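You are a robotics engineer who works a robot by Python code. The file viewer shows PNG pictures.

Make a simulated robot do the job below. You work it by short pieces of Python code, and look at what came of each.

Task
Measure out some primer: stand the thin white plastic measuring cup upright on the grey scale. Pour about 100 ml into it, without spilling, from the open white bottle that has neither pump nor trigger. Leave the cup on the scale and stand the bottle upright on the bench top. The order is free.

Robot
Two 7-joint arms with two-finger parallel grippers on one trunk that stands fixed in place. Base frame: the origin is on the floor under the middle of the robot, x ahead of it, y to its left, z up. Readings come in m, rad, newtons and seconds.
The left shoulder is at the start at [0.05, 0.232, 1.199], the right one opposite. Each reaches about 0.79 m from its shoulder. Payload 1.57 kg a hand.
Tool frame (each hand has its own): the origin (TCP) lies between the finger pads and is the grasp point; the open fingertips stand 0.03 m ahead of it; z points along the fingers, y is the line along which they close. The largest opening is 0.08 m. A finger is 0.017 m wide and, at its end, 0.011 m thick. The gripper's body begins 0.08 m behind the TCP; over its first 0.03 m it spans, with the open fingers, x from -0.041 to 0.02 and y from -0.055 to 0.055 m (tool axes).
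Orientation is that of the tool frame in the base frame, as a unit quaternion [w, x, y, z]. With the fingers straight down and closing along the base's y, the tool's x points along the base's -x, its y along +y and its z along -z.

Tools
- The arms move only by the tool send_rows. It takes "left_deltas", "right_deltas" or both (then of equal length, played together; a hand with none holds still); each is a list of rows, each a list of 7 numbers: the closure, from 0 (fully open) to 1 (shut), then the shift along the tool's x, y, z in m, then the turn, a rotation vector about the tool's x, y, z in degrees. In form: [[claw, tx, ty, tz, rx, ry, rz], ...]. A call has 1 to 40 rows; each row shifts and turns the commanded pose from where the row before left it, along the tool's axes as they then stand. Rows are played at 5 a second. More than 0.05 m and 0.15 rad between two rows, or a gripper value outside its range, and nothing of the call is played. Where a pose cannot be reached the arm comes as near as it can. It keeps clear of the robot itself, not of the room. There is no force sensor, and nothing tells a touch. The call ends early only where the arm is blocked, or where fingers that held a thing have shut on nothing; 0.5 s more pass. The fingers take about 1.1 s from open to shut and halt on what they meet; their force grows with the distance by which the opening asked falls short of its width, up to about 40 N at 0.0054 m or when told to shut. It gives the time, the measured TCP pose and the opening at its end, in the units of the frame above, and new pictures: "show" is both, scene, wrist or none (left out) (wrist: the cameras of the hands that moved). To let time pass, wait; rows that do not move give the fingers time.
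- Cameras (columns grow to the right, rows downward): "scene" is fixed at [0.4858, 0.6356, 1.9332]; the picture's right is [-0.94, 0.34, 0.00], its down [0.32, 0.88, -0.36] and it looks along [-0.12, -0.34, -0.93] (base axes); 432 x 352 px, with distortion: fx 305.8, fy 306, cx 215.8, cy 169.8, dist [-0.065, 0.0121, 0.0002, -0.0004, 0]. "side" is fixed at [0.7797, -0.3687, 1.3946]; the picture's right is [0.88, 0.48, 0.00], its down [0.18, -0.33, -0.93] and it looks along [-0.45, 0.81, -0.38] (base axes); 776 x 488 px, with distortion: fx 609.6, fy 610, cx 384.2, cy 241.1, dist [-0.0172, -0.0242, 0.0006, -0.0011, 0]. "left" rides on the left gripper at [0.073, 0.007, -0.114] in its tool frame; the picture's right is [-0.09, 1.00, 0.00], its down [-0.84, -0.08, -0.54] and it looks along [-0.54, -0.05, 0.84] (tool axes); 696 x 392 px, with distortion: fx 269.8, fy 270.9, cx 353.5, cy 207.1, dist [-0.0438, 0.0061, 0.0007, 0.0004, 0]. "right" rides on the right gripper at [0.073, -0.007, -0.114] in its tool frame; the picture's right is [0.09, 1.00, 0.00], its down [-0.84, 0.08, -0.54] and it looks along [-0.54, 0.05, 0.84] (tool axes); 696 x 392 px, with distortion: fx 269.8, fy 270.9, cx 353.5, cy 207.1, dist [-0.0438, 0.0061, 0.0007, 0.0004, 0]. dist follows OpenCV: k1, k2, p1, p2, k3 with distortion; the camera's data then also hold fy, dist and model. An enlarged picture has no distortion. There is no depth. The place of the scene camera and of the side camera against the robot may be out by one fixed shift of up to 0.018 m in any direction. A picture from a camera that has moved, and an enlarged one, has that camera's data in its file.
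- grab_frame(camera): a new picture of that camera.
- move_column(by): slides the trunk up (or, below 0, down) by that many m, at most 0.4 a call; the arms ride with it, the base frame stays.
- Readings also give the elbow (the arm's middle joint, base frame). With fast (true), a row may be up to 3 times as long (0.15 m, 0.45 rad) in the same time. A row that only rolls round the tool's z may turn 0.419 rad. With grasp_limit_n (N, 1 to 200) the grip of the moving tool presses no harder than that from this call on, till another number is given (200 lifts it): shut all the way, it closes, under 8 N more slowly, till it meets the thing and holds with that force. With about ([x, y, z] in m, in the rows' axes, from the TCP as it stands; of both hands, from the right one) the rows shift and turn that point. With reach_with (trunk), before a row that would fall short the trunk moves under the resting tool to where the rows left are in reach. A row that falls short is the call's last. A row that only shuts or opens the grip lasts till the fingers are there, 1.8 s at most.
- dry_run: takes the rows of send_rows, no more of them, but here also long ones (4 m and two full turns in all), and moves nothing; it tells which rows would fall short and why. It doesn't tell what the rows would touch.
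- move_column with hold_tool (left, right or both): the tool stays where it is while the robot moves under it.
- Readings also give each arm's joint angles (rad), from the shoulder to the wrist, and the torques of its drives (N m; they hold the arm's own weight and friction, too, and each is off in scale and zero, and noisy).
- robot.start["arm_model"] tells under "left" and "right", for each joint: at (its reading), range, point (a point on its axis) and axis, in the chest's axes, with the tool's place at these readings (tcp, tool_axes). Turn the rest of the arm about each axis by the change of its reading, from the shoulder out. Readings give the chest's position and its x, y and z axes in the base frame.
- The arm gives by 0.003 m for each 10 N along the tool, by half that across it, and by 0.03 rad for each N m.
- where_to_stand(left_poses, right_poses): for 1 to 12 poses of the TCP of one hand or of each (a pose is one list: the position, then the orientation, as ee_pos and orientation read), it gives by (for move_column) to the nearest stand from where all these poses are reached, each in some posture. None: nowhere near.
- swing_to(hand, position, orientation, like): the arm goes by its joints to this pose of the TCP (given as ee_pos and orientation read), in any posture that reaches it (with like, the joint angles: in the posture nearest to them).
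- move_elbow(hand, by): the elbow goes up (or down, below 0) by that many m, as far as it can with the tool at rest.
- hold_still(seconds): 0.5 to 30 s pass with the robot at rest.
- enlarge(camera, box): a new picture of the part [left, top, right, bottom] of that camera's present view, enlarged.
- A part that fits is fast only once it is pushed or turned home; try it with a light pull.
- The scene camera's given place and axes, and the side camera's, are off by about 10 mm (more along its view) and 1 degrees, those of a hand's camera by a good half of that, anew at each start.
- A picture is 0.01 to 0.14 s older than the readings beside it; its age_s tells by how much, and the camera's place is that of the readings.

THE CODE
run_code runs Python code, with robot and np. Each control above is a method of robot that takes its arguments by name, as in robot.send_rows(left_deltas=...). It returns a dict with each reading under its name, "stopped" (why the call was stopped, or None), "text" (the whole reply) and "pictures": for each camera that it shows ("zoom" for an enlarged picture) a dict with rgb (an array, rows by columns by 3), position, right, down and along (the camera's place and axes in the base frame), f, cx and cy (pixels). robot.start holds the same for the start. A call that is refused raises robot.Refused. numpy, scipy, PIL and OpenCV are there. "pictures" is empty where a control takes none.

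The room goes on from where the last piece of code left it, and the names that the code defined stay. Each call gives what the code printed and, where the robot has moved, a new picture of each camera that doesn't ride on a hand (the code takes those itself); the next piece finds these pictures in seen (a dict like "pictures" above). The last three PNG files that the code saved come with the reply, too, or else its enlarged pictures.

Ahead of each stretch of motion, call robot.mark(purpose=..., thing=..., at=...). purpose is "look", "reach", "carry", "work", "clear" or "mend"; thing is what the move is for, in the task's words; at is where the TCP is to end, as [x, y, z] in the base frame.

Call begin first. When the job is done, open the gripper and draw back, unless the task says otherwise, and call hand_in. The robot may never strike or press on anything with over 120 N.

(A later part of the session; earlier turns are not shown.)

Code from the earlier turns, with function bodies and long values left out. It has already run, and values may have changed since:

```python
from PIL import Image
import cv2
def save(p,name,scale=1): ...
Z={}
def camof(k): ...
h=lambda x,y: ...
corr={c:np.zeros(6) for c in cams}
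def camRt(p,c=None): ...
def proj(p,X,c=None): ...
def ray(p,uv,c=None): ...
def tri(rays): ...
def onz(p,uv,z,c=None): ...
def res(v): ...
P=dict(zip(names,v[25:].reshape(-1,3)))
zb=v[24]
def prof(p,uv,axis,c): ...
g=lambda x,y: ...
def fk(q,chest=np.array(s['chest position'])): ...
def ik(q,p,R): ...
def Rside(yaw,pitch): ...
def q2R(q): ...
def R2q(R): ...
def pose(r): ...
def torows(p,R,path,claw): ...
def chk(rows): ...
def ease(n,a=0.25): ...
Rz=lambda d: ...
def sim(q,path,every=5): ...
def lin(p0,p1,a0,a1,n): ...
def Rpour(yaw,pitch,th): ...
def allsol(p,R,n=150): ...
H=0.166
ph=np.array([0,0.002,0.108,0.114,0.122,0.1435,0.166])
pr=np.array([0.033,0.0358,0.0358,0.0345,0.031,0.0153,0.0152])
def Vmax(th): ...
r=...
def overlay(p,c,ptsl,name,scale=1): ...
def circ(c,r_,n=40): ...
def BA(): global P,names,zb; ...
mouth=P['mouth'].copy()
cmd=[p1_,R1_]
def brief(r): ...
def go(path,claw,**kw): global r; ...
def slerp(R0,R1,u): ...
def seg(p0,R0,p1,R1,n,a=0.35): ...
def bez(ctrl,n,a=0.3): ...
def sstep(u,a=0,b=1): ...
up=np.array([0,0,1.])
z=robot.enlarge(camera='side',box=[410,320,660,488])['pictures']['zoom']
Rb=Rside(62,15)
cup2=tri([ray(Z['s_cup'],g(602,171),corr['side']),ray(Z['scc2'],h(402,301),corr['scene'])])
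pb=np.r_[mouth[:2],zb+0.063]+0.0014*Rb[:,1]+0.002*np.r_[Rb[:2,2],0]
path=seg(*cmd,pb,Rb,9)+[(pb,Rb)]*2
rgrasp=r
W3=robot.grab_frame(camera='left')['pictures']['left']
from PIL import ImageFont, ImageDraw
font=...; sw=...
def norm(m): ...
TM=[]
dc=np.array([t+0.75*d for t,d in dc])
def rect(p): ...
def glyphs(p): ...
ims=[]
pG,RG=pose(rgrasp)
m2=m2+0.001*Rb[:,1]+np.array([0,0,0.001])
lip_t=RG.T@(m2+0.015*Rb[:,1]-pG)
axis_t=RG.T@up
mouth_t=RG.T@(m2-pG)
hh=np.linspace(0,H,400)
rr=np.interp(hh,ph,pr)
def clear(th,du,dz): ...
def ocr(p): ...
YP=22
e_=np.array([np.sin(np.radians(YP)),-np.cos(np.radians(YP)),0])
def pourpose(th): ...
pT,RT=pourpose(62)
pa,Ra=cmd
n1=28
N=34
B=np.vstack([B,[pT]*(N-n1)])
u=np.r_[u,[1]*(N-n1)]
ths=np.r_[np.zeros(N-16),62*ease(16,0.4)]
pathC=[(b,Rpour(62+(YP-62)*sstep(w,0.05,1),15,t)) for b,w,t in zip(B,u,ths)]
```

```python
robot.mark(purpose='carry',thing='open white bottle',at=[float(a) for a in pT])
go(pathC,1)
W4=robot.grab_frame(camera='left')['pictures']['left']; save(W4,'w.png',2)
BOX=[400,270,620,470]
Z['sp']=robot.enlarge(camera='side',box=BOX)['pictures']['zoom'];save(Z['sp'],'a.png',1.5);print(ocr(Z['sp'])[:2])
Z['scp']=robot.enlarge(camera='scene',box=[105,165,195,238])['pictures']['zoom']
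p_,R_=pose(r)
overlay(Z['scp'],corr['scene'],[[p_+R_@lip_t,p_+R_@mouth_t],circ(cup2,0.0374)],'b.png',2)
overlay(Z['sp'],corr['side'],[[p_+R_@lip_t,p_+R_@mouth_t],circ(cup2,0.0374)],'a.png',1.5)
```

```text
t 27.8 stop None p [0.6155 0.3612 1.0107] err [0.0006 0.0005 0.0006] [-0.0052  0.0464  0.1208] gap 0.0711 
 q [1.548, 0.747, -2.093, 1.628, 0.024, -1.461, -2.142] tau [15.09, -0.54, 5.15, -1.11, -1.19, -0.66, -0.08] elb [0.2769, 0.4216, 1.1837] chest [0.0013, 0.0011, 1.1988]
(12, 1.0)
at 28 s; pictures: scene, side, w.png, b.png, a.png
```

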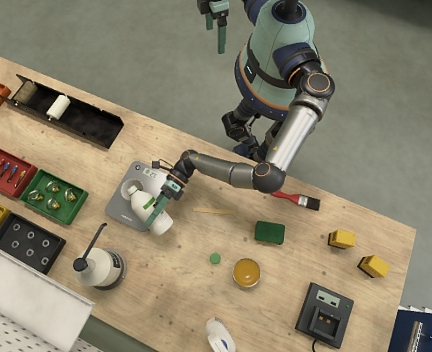

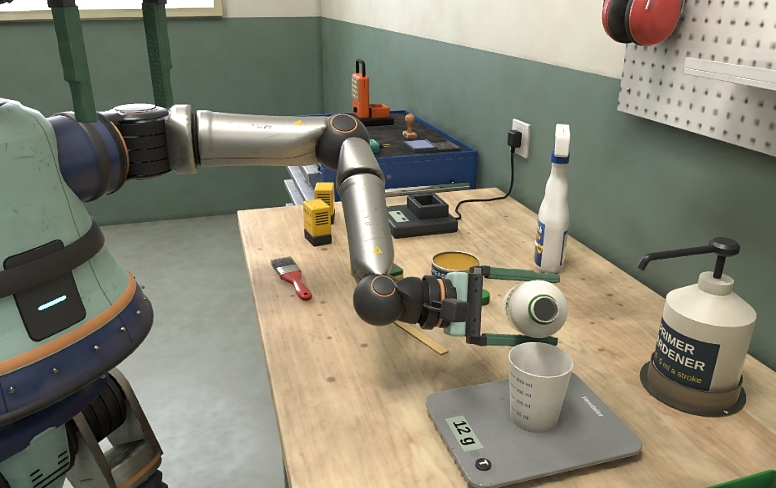

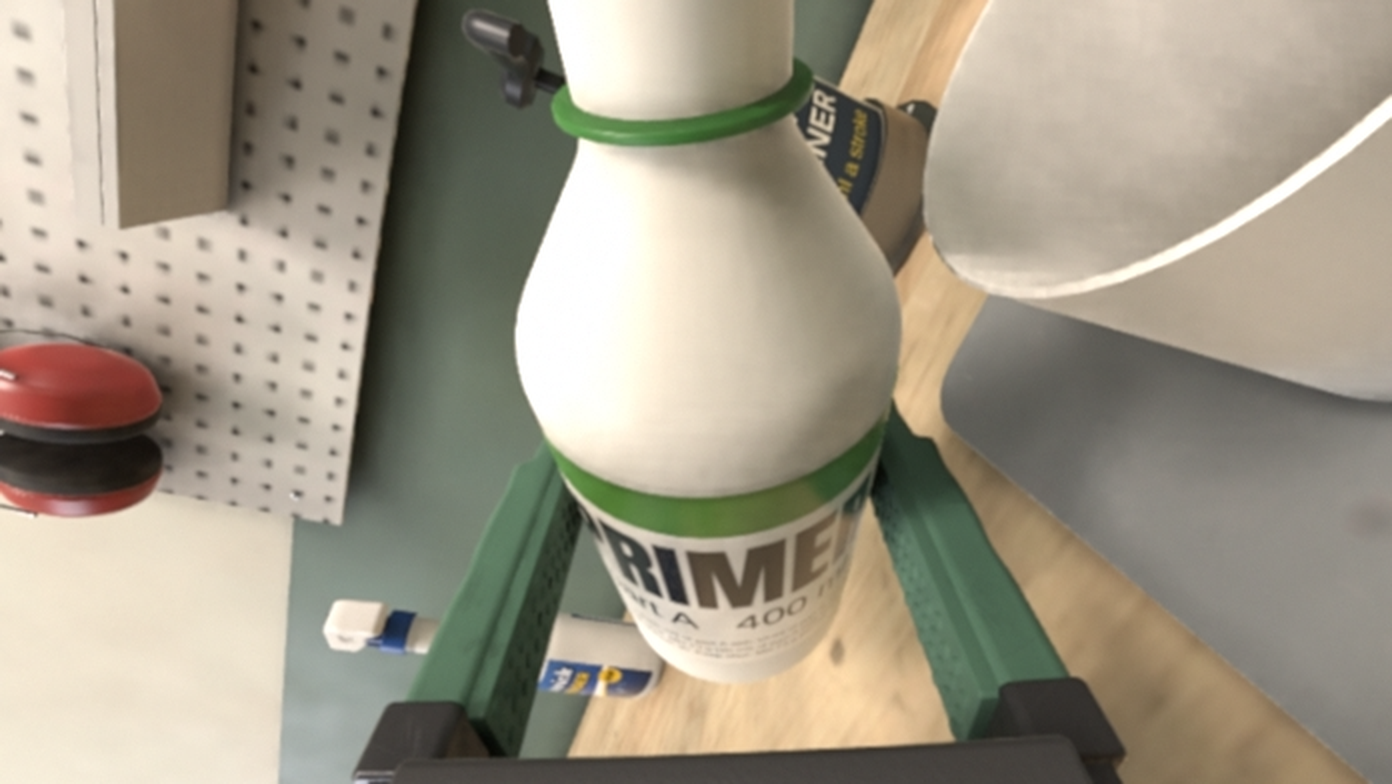

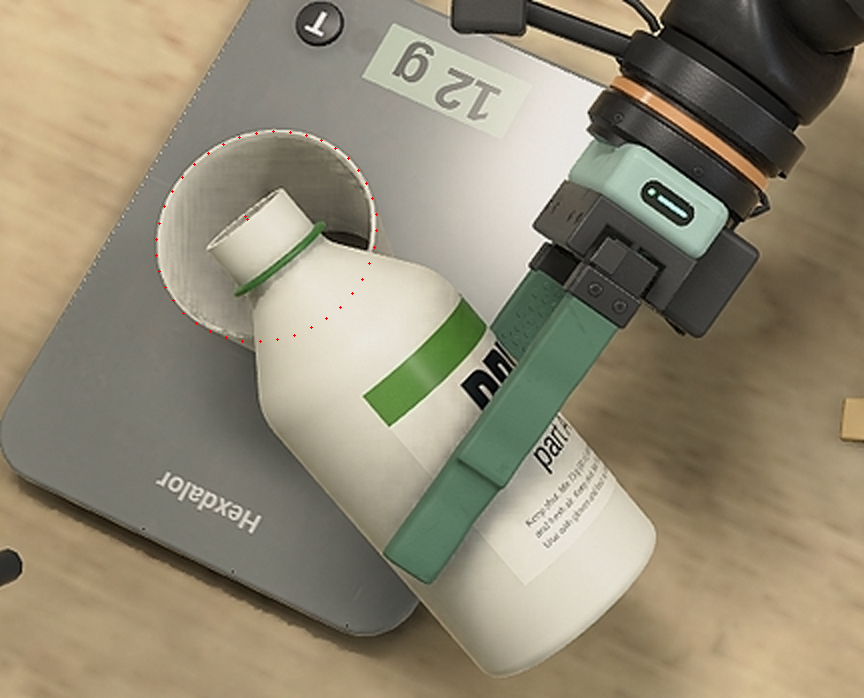

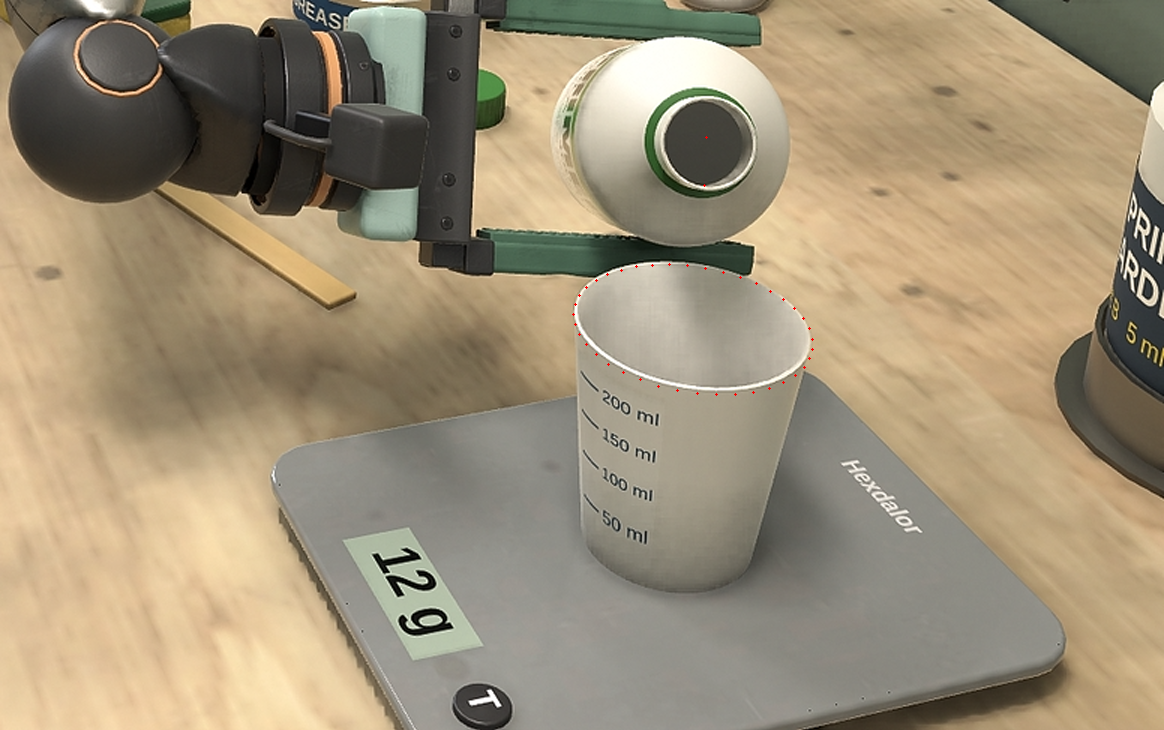

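```python
import time
t0=time.time();a=robot.enlarge(camera='side',box=BOX);t1=time.time();o=ocr(a['pictures']['zoom']);t2=time.time()
print({k:v_ for k,v_ in a.items() if k!='pictures'},t1-t0,t2-t1,o[:2])
a=robot.grab_frame(camera='side');print({k:v_ for k,v_ in a.items() if k!='pictures'},time.time()-t2,ocr(a['pictures']['side'])[:2])
save(robot.enlarge(camera='side',box=[495,275,585,340])['pictures']['zoom'],'a.png')
```

```text
{'stopped': None, 'text': '2.42 times; it has an f, cx and cy of its own', '2.42 times; it has an f, cx and cy of its own': ''} 0.8355743885040283 0.0028362274169921875 (12, 1.0)
{'stopped': None, 'text': 'taken', 'taken': ''} 0.47712039947509766 (12, 0.94)
at 28 s; pictures: a.png
```

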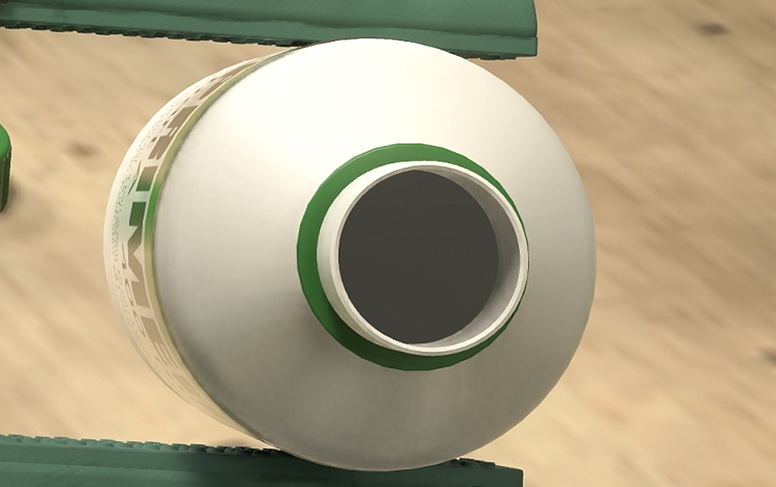

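```python
TARGET=12+100*73/80
th=62.0; log=[]; frames=[]
def tilt(to,n):
    global th,r
    path=[pourpose(th+(to-th)*w) for w in (ease(n,0.3) if n>2 else np.arange(1,n+1)/n)]
    r=robot.send_rows(left_deltas=torows(cmd[0],cmd[1],path,1)); cmd[0],cmd[1]=path[-1]; th=to
    if r['stopped']: raise RuntimeError(r['text'])
def read():
    p=robot.enlarge(camera='side',box=BOX)['pictures']['zoom']; m,cf,im=ocr(p); frames.append((p,im)); log.append((r['clock'],round(th,1),m,cf)); return m,cf
robot.mark(purpose='work',thing='pour primer from the open white bottle into the measuring cup',at=[float(a) for a in pourpose(85)[0]])
why='limit'
try:
    tilt(69,5); mp,tp=12,r['clock']-1; rate=0
    for it in range(45):
        m,cf=read(); t=r['clock']
        if m is None or cf<0.55 or m<mp-4 or m>mp+55: why='odd reading'; break
        rate=max(0,(m-mp)/max(t-tp,0.4)); first=(mp<=13 and m>13); mp,tp=m,t; rem=TARGET-m
        if rem<=max(1.5,rate*0.95): why='reached'; break
        if th>100: break
        if m<=13: tilt(th+2.2,3); continue
        want=np.clip(rem/3.5,4.5,13)
        if rate<0.7*want: tilt(th+(0.7 if first or rem<25 else 1.2),2)
        elif rate>2.0*want: tilt(th-1.2,1)
        else: r=robot.hold_still(seconds=0.5)
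finally:
    thmax=th
    tilt(th-12,2)
read(); brief(r); print(why); 
for l in log: print(l)
ims=[f[1] for f in frames]; ims+=[ims[0]*0]*(-len(ims)%6)
save(np.vstack([np.hstack(ims[i:i+6]) for i in range(0,len(ims),6)]),'a.png',0.7)
cr=[f[0]['rgb'][10:420,350:570] for f in frames]; cr+=[cr[0]*0]*(-len(cr)%8)
save(np.vstack([np.hstack(cr[i:i+8]) for i in range(0,len(cr),8)]),'b.png',0.8)
save(frames[-1][0],'c.png',1.5)
```

```text
t 51.9 stop None p [0.6139 0.3666 1.022 ] err [ 0.0014  0.     -0.0002] [-0.0868  0.0911 -0.1908] gap 0.071 
 q [1.602, 0.709, -2.201, 1.614, 0.017, -1.522, -2.384] tau [14.42, 0.0, 4.61, -0.76, -1.02, -0.51, -0.07] elb [0.2847, 0.4106, 1.194] chest [-0.0005, 0.0005, 1.1991]
reached
(29.2, 69, 12, 0.99)
(30.1, 71.2, 12, 0.99)
(31.0, 73.4, 12, 0.99)
(31.9, 75.6, 12, 1.0)
(33.3, 77.8, 12, 1.0)
(34.3, 80.0, 12, 1.0)
(35.5, 82.2, 12, 0.99)
(36.7, 84.4, 12, 0.99)
(37.8, 86.6, 12, 0.99)
(39.0, 88.8, 24, 1.0)
(39.7, 88.8, 32, 0.9)
(40.4, 88.8, 38, 0.9)
(41.2, 90.0, 44, 0.98)
(42.1, 91.2, 53, 0.89)
(42.8, 91.2, 61, 0.86)
(43.5, 91.2, 67, 0.86)
(44.1, 91.2, 71, 0.89)
(44.9, 91.2, 75, 0.89)
(45.6, 92.4, 78, 0.91)
(46.5, 93.6, 87, 0.91)
(47.1, 92.4, 93, 0.87)
(47.9, 91.2, 96, 0.84)
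(48.6, 91.2, 97, 0.87)
(49.5, 91.9, 97, 0.87)
(50.2, 92.6, 99, 0.87)
(50.9, 93.3, 101, 0.99)
(51.9, 81.3, 105, 0.89)
at 52 s; pictures: scene, side, a.png, b.png, c.png
```

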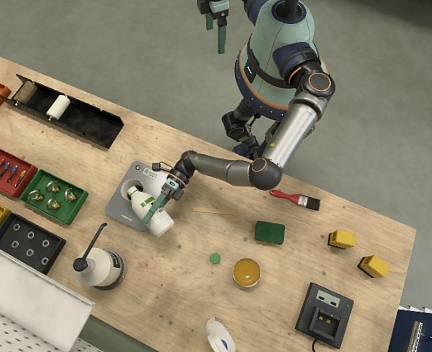

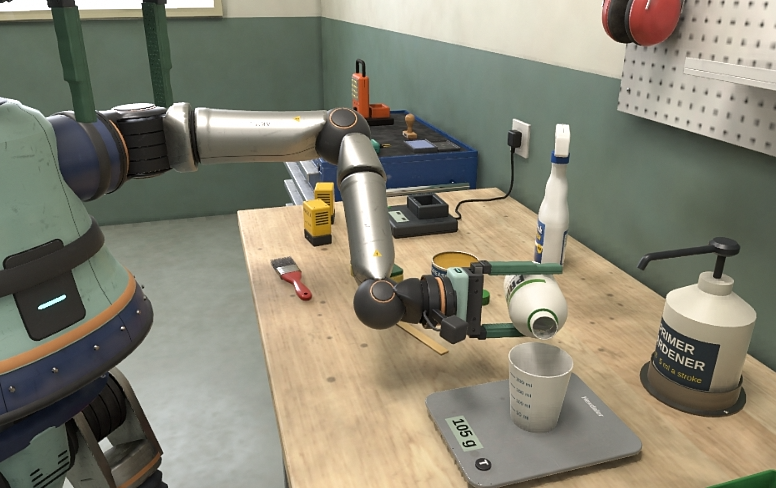

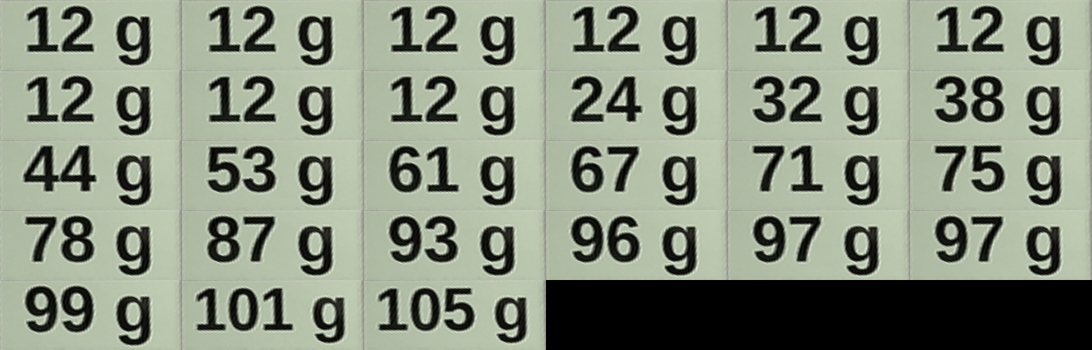

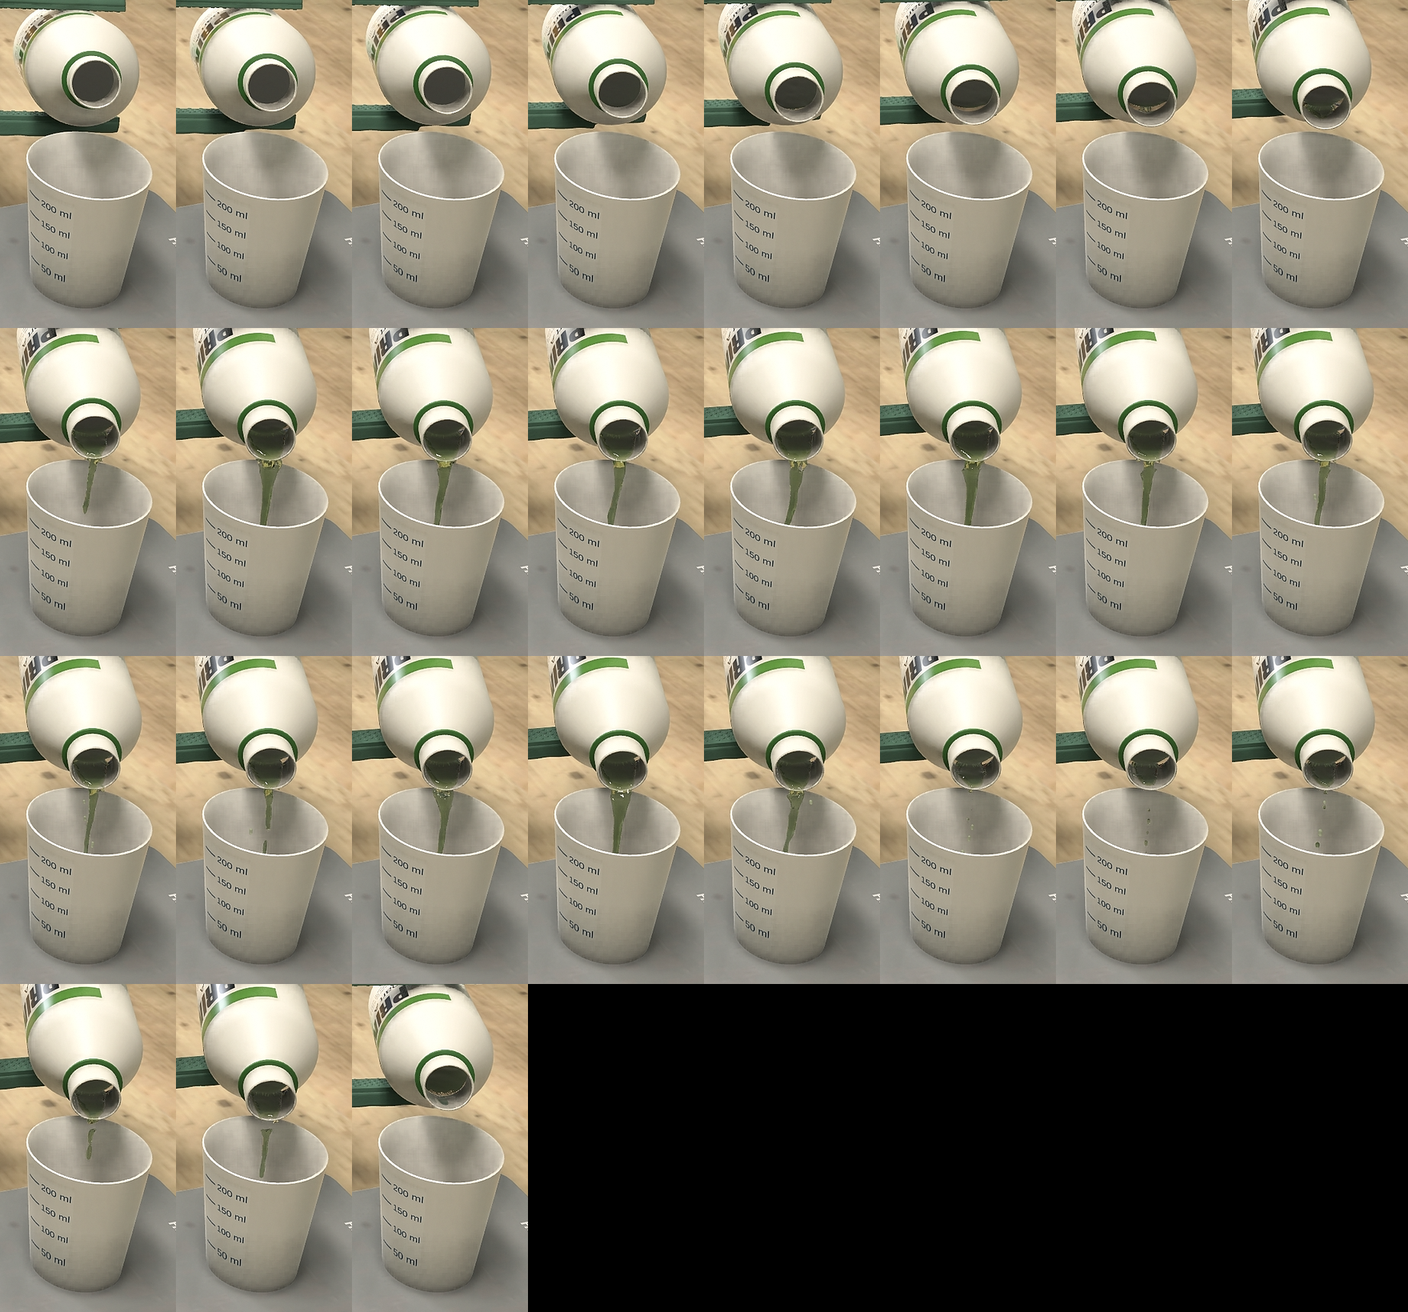

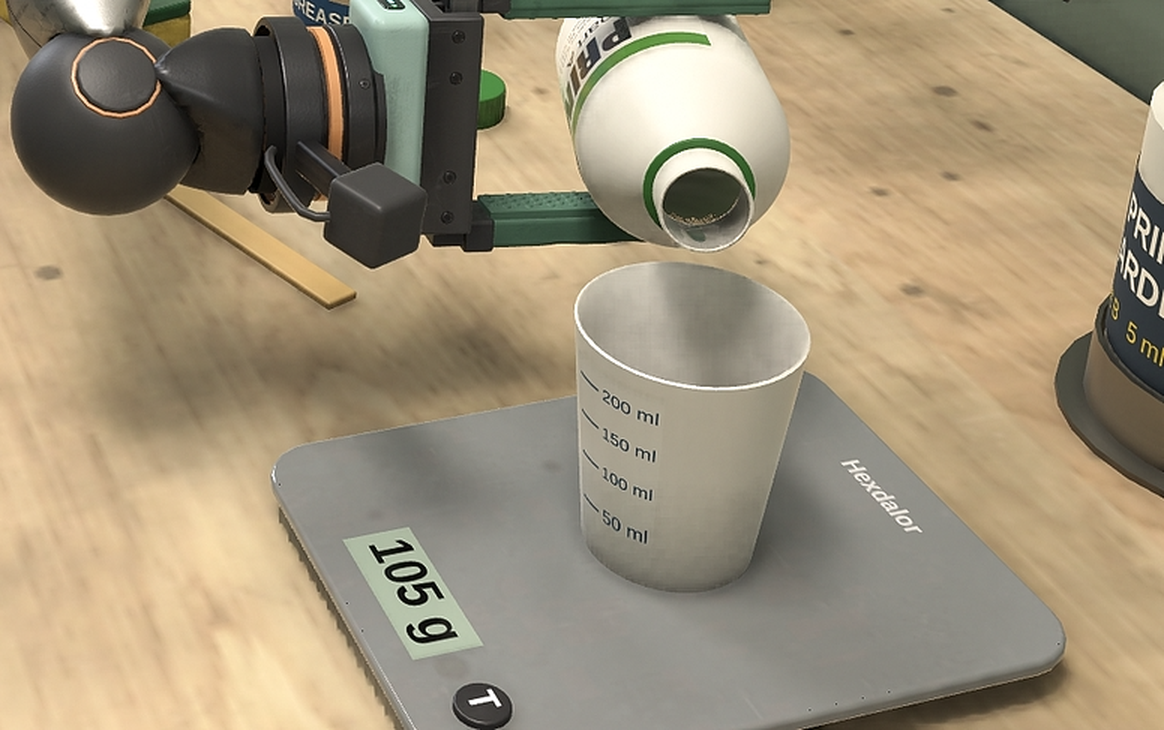

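```python
pa,Ra=cmd
pS=np.array([0.572,0.452,pG[2]-0.0003])
N=24
uh=np.r_[np.zeros(2),ease(16,0.5),np.ones(6)]; uz=np.r_[np.zeros(8),ease(16,0.5)]; ut=np.r_[ease(16,0.35),np.ones(8)]
pathD=[(np.r_[pa[:2]+(pS-pa)[:2]*a,pa[2]+(pS-pa)[2]*b],Rpour(YP+8*a,15,th*(1-c))) for a,b,c in zip(uh,uz,ut)]
for (p_,R_),c in zip(pathD,ut):
    t_=th*(1-c); l_=p_+R_@lip_t-cup2
    low=p_[2]-0.063*np.cos(np.radians(t_))-0.036*np.sin(np.radians(t_))-zb
    print((round(t_),round(float(clear(t_,l_@e_,l_[2])),3),round(float(low),3)),end=' ')
    assert clear(t_,l_@e_,l_[2])>0.008 and (t_<0.5 or low>0.025)
rows=torows(pa,Ra,pathD,1);print(chk(rows));d=robot.dry_run(left_deltas=rows)['text'];print(d)
assert d.startswith('every')
robot.mark(purpose='carry',thing='open white bottle',at=[float(a) for a in pS])
go(pathD,1)
W5=robot.grab_frame(camera='left')['pictures']['left']; save(W5,'w.png',2)
za=robot.enlarge(camera='side',box=[400,200,640,470])['pictures']['zoom'];save(za,'a.png',1.5)
zb_=robot.enlarge(camera='scene',box=[105,165,215,270])['pictures']['zoom'];save(zb_,'b.png',2)
```

```text
(80, 0.011, 0.077) (78, 0.012, 0.074) (73, 0.016, 0.07) (68, 0.022, 0.065) (61, 0.029, 0.061) (54, 0.039, 0.057) (47, 0.049, 0.054) (41, 0.061, 0.051) (34, 0.073, 0.05) (27, 0.085, 0.048) (20, 0.097, 0.046) (14, 0.107, 0.044) (8, 0.116, 0.042) (4, 0.123, 0.039) (1, 0.129, 0.035) (0, 0.134, 0.03) (0, 0.136, 0.024) (0, 0.137, 0.018) (0, 0.137, 0.013) (0, 0.137, 0.009) (0, 0.137, 0.005) (0, 0.137, 0.002) (0, 0.137, 0.0) (0, 0.137, -0.0) (24, np.float64(0.009628116248166492), np.float64(0.11947390052575234))
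every row is in reach
t 58.1 stop None p [0.572  0.4527 0.9628] err [0.     0.0007 0.0005] [-0.2417  0.0694  0.1655] gap 0.071 
 q [1.323, 1.126, -1.873, 1.719, -0.147, -1.108, -1.14] tau [10.93, 1.28, 5.39, 0.09, -0.96, -0.35, -0.05] elb [0.1862, 0.4893, 1.1584] chest [0.0004, 0.0009, 1.1991]
at 58 s; pictures: scene, side, w.png, a.png, b.png
```

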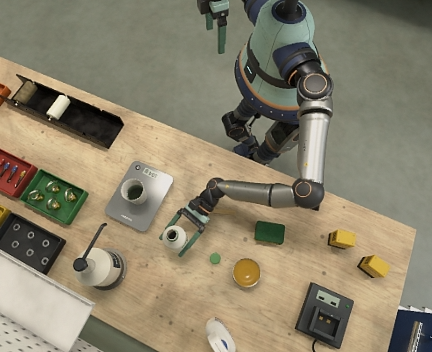

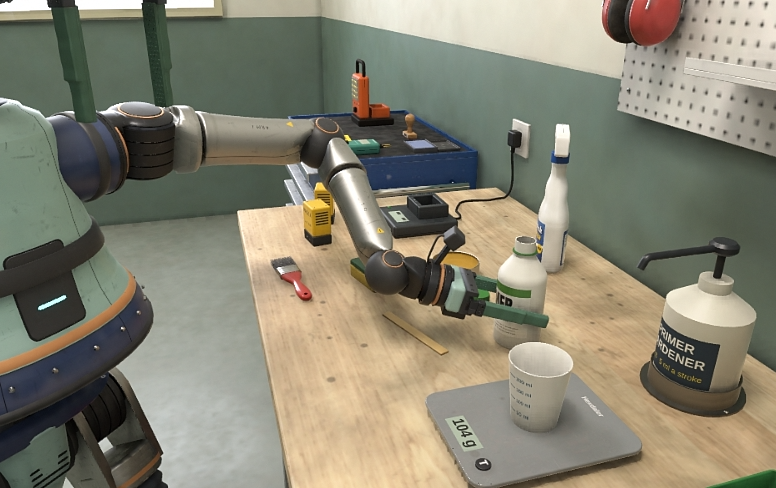

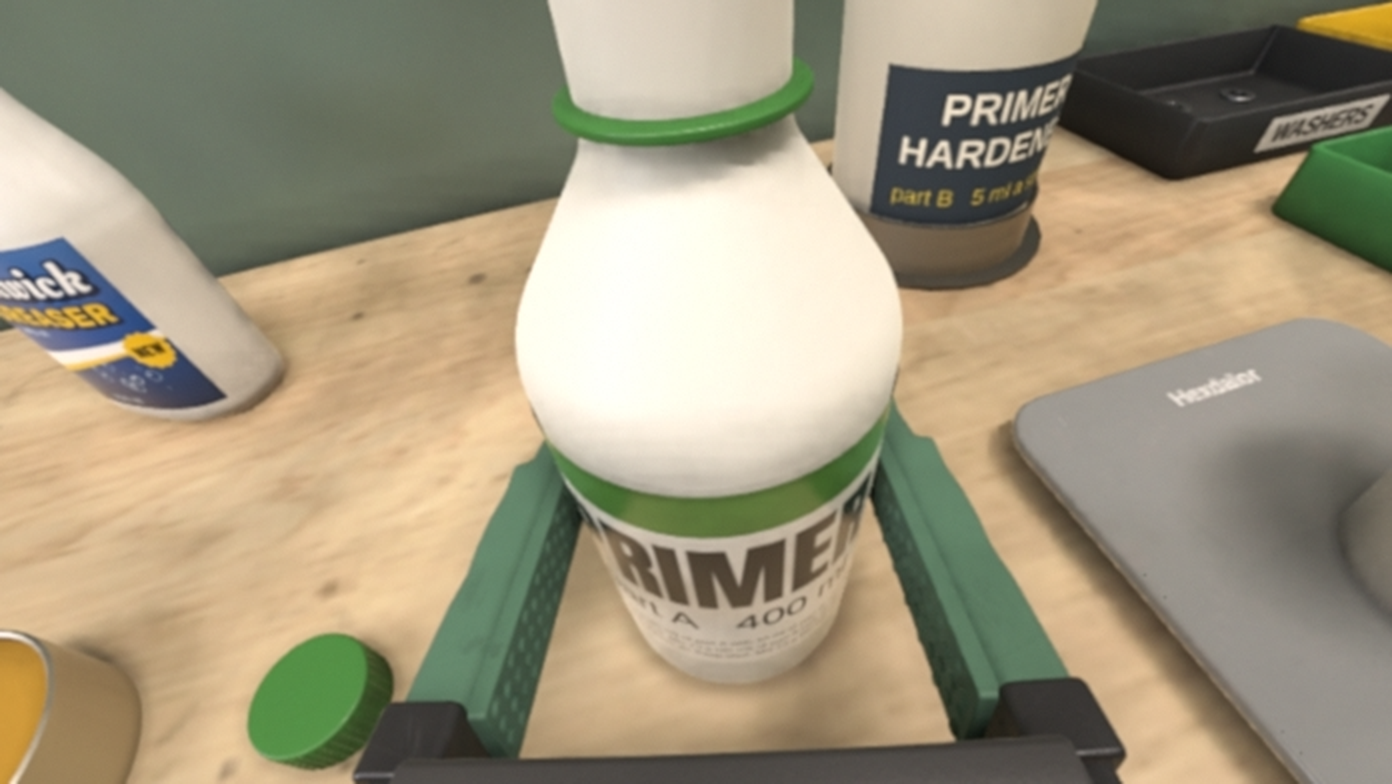

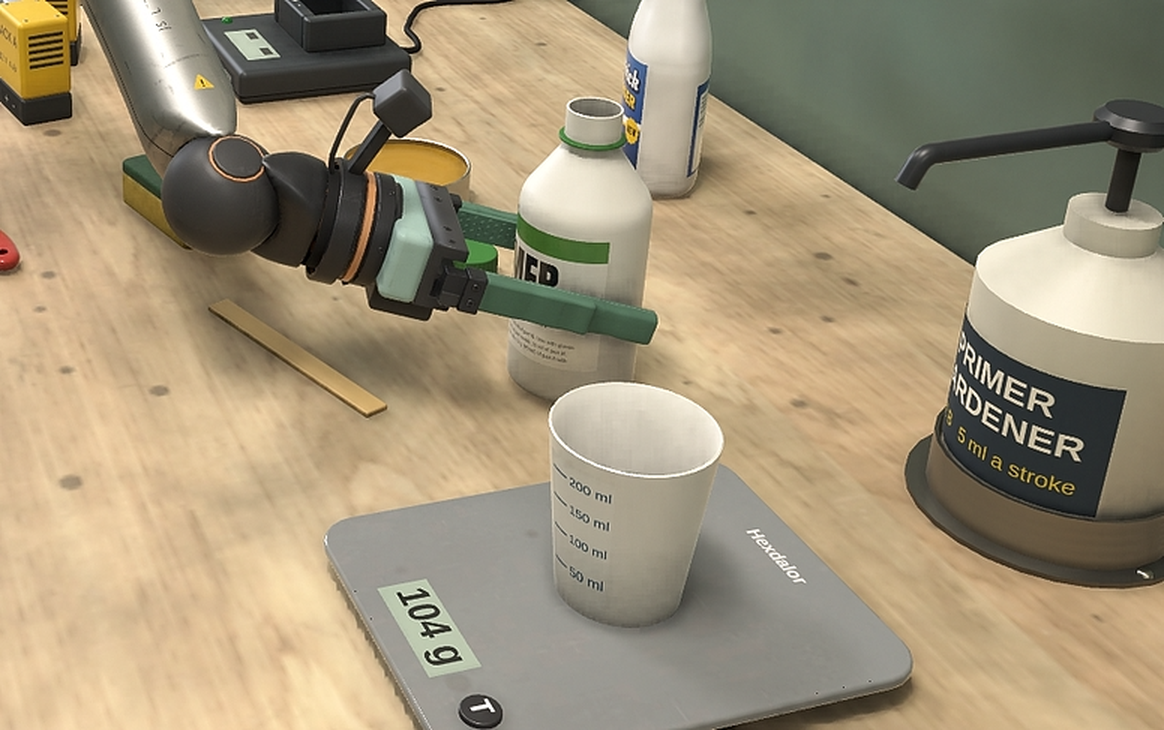

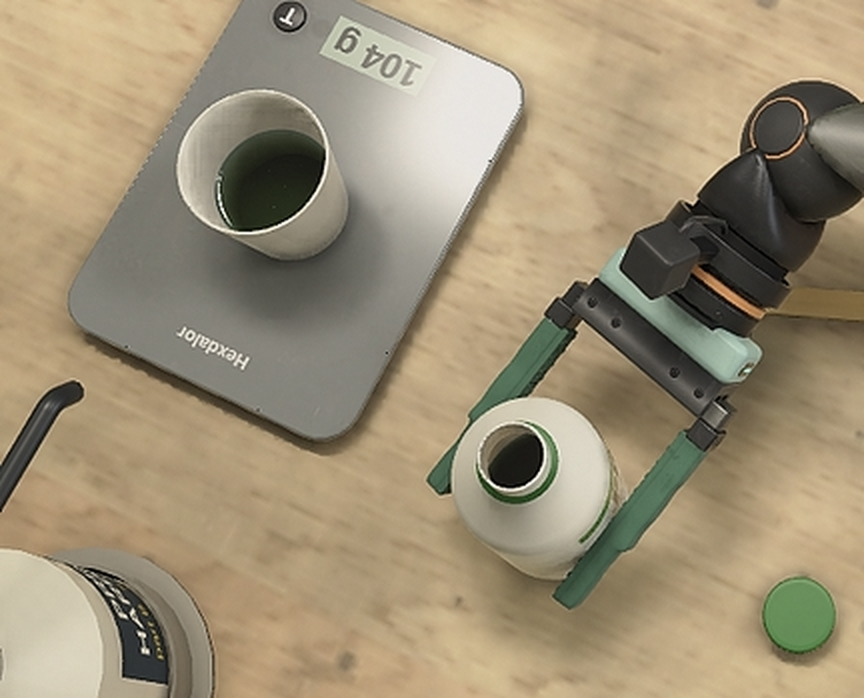

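```python
pa,Ra=cmd
pE=pa-0.125*Ra[:,2]+0.06*up
B,u=bez([pa,pa-0.09*Ra[:,2],pE],10,0.4)
pathE=[(pa,Ra)]+[(b,Ra) for b in B]
d=robot.dry_run(left_deltas=torows(pa,Ra,pathE,0))['text'];print(d);assert d.startswith('every')
robot.mark(purpose='clear',thing='open white bottle',at=[float(a) for a in pE])
go(pathE,0)
save(robot.enlarge(camera='side',box=[400,200,640,488])['pictures']['zoom'],'a.png',1.5)
save(robot.enlarge(camera='scene',box=[100,155,215,270])['pictures']['zoom'],'b.png',2)
```

```text
every row is in reach
t 61.0 stop None p [0.4678 0.3927 1.0558] err [0.0004 0.0011 0.0011] [-0.2183 -0.0184  0.1837] gap 0.0801 
 q [1.463, 1.353, -1.834, 2.334, -0.031, -1.477, -1.34] tau [7.3, 0.37, 4.66, 0.64, -0.78, -0.05, -0.11] elb [0.1289, 0.5191, 1.1818] chest [0.0002, 0.0008, 1.1994]
at 61 s; pictures: scene, side, a.png, b.png
```

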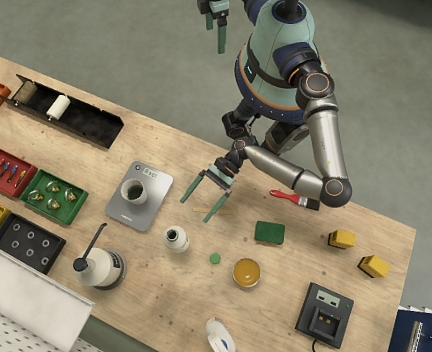

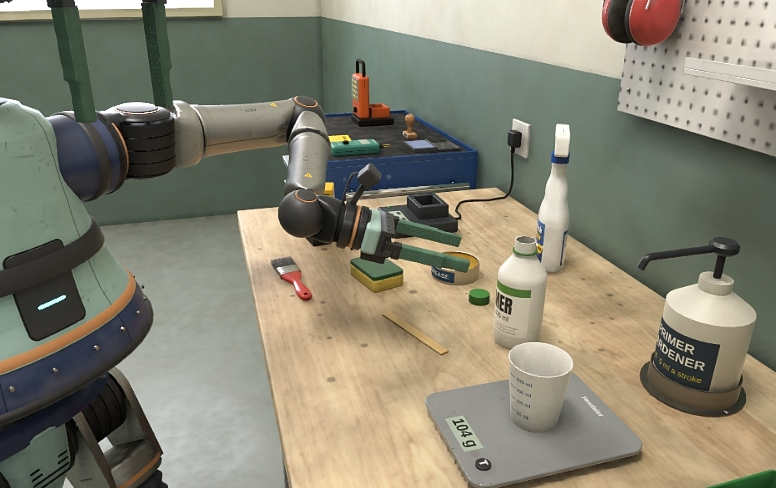

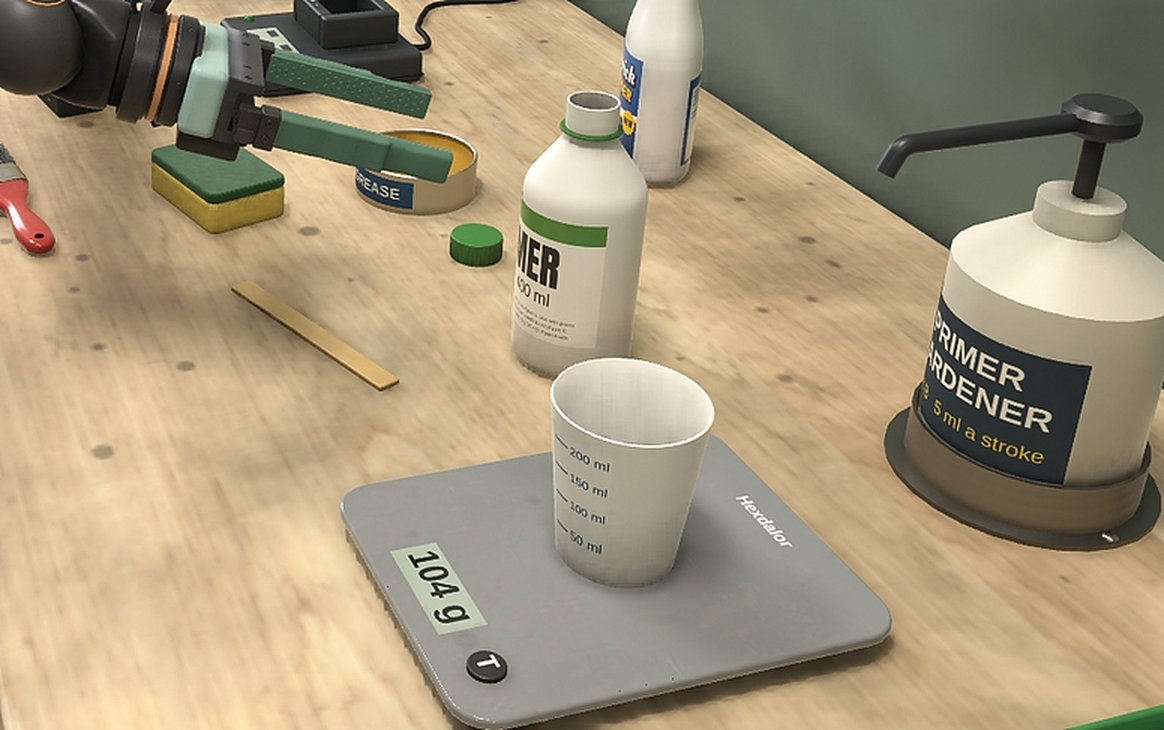

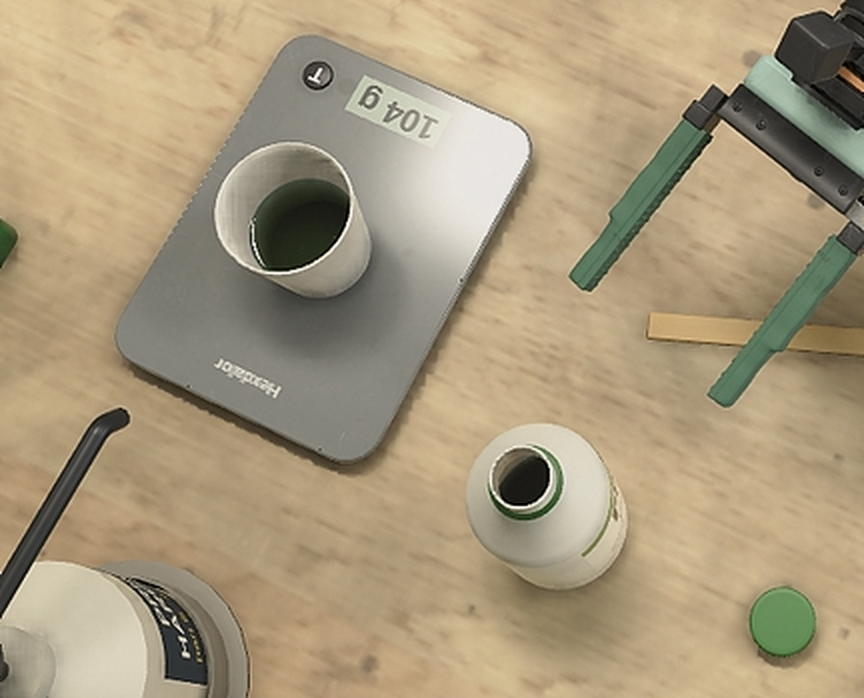

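Request:
hand_in()

```text
Handed in.
```

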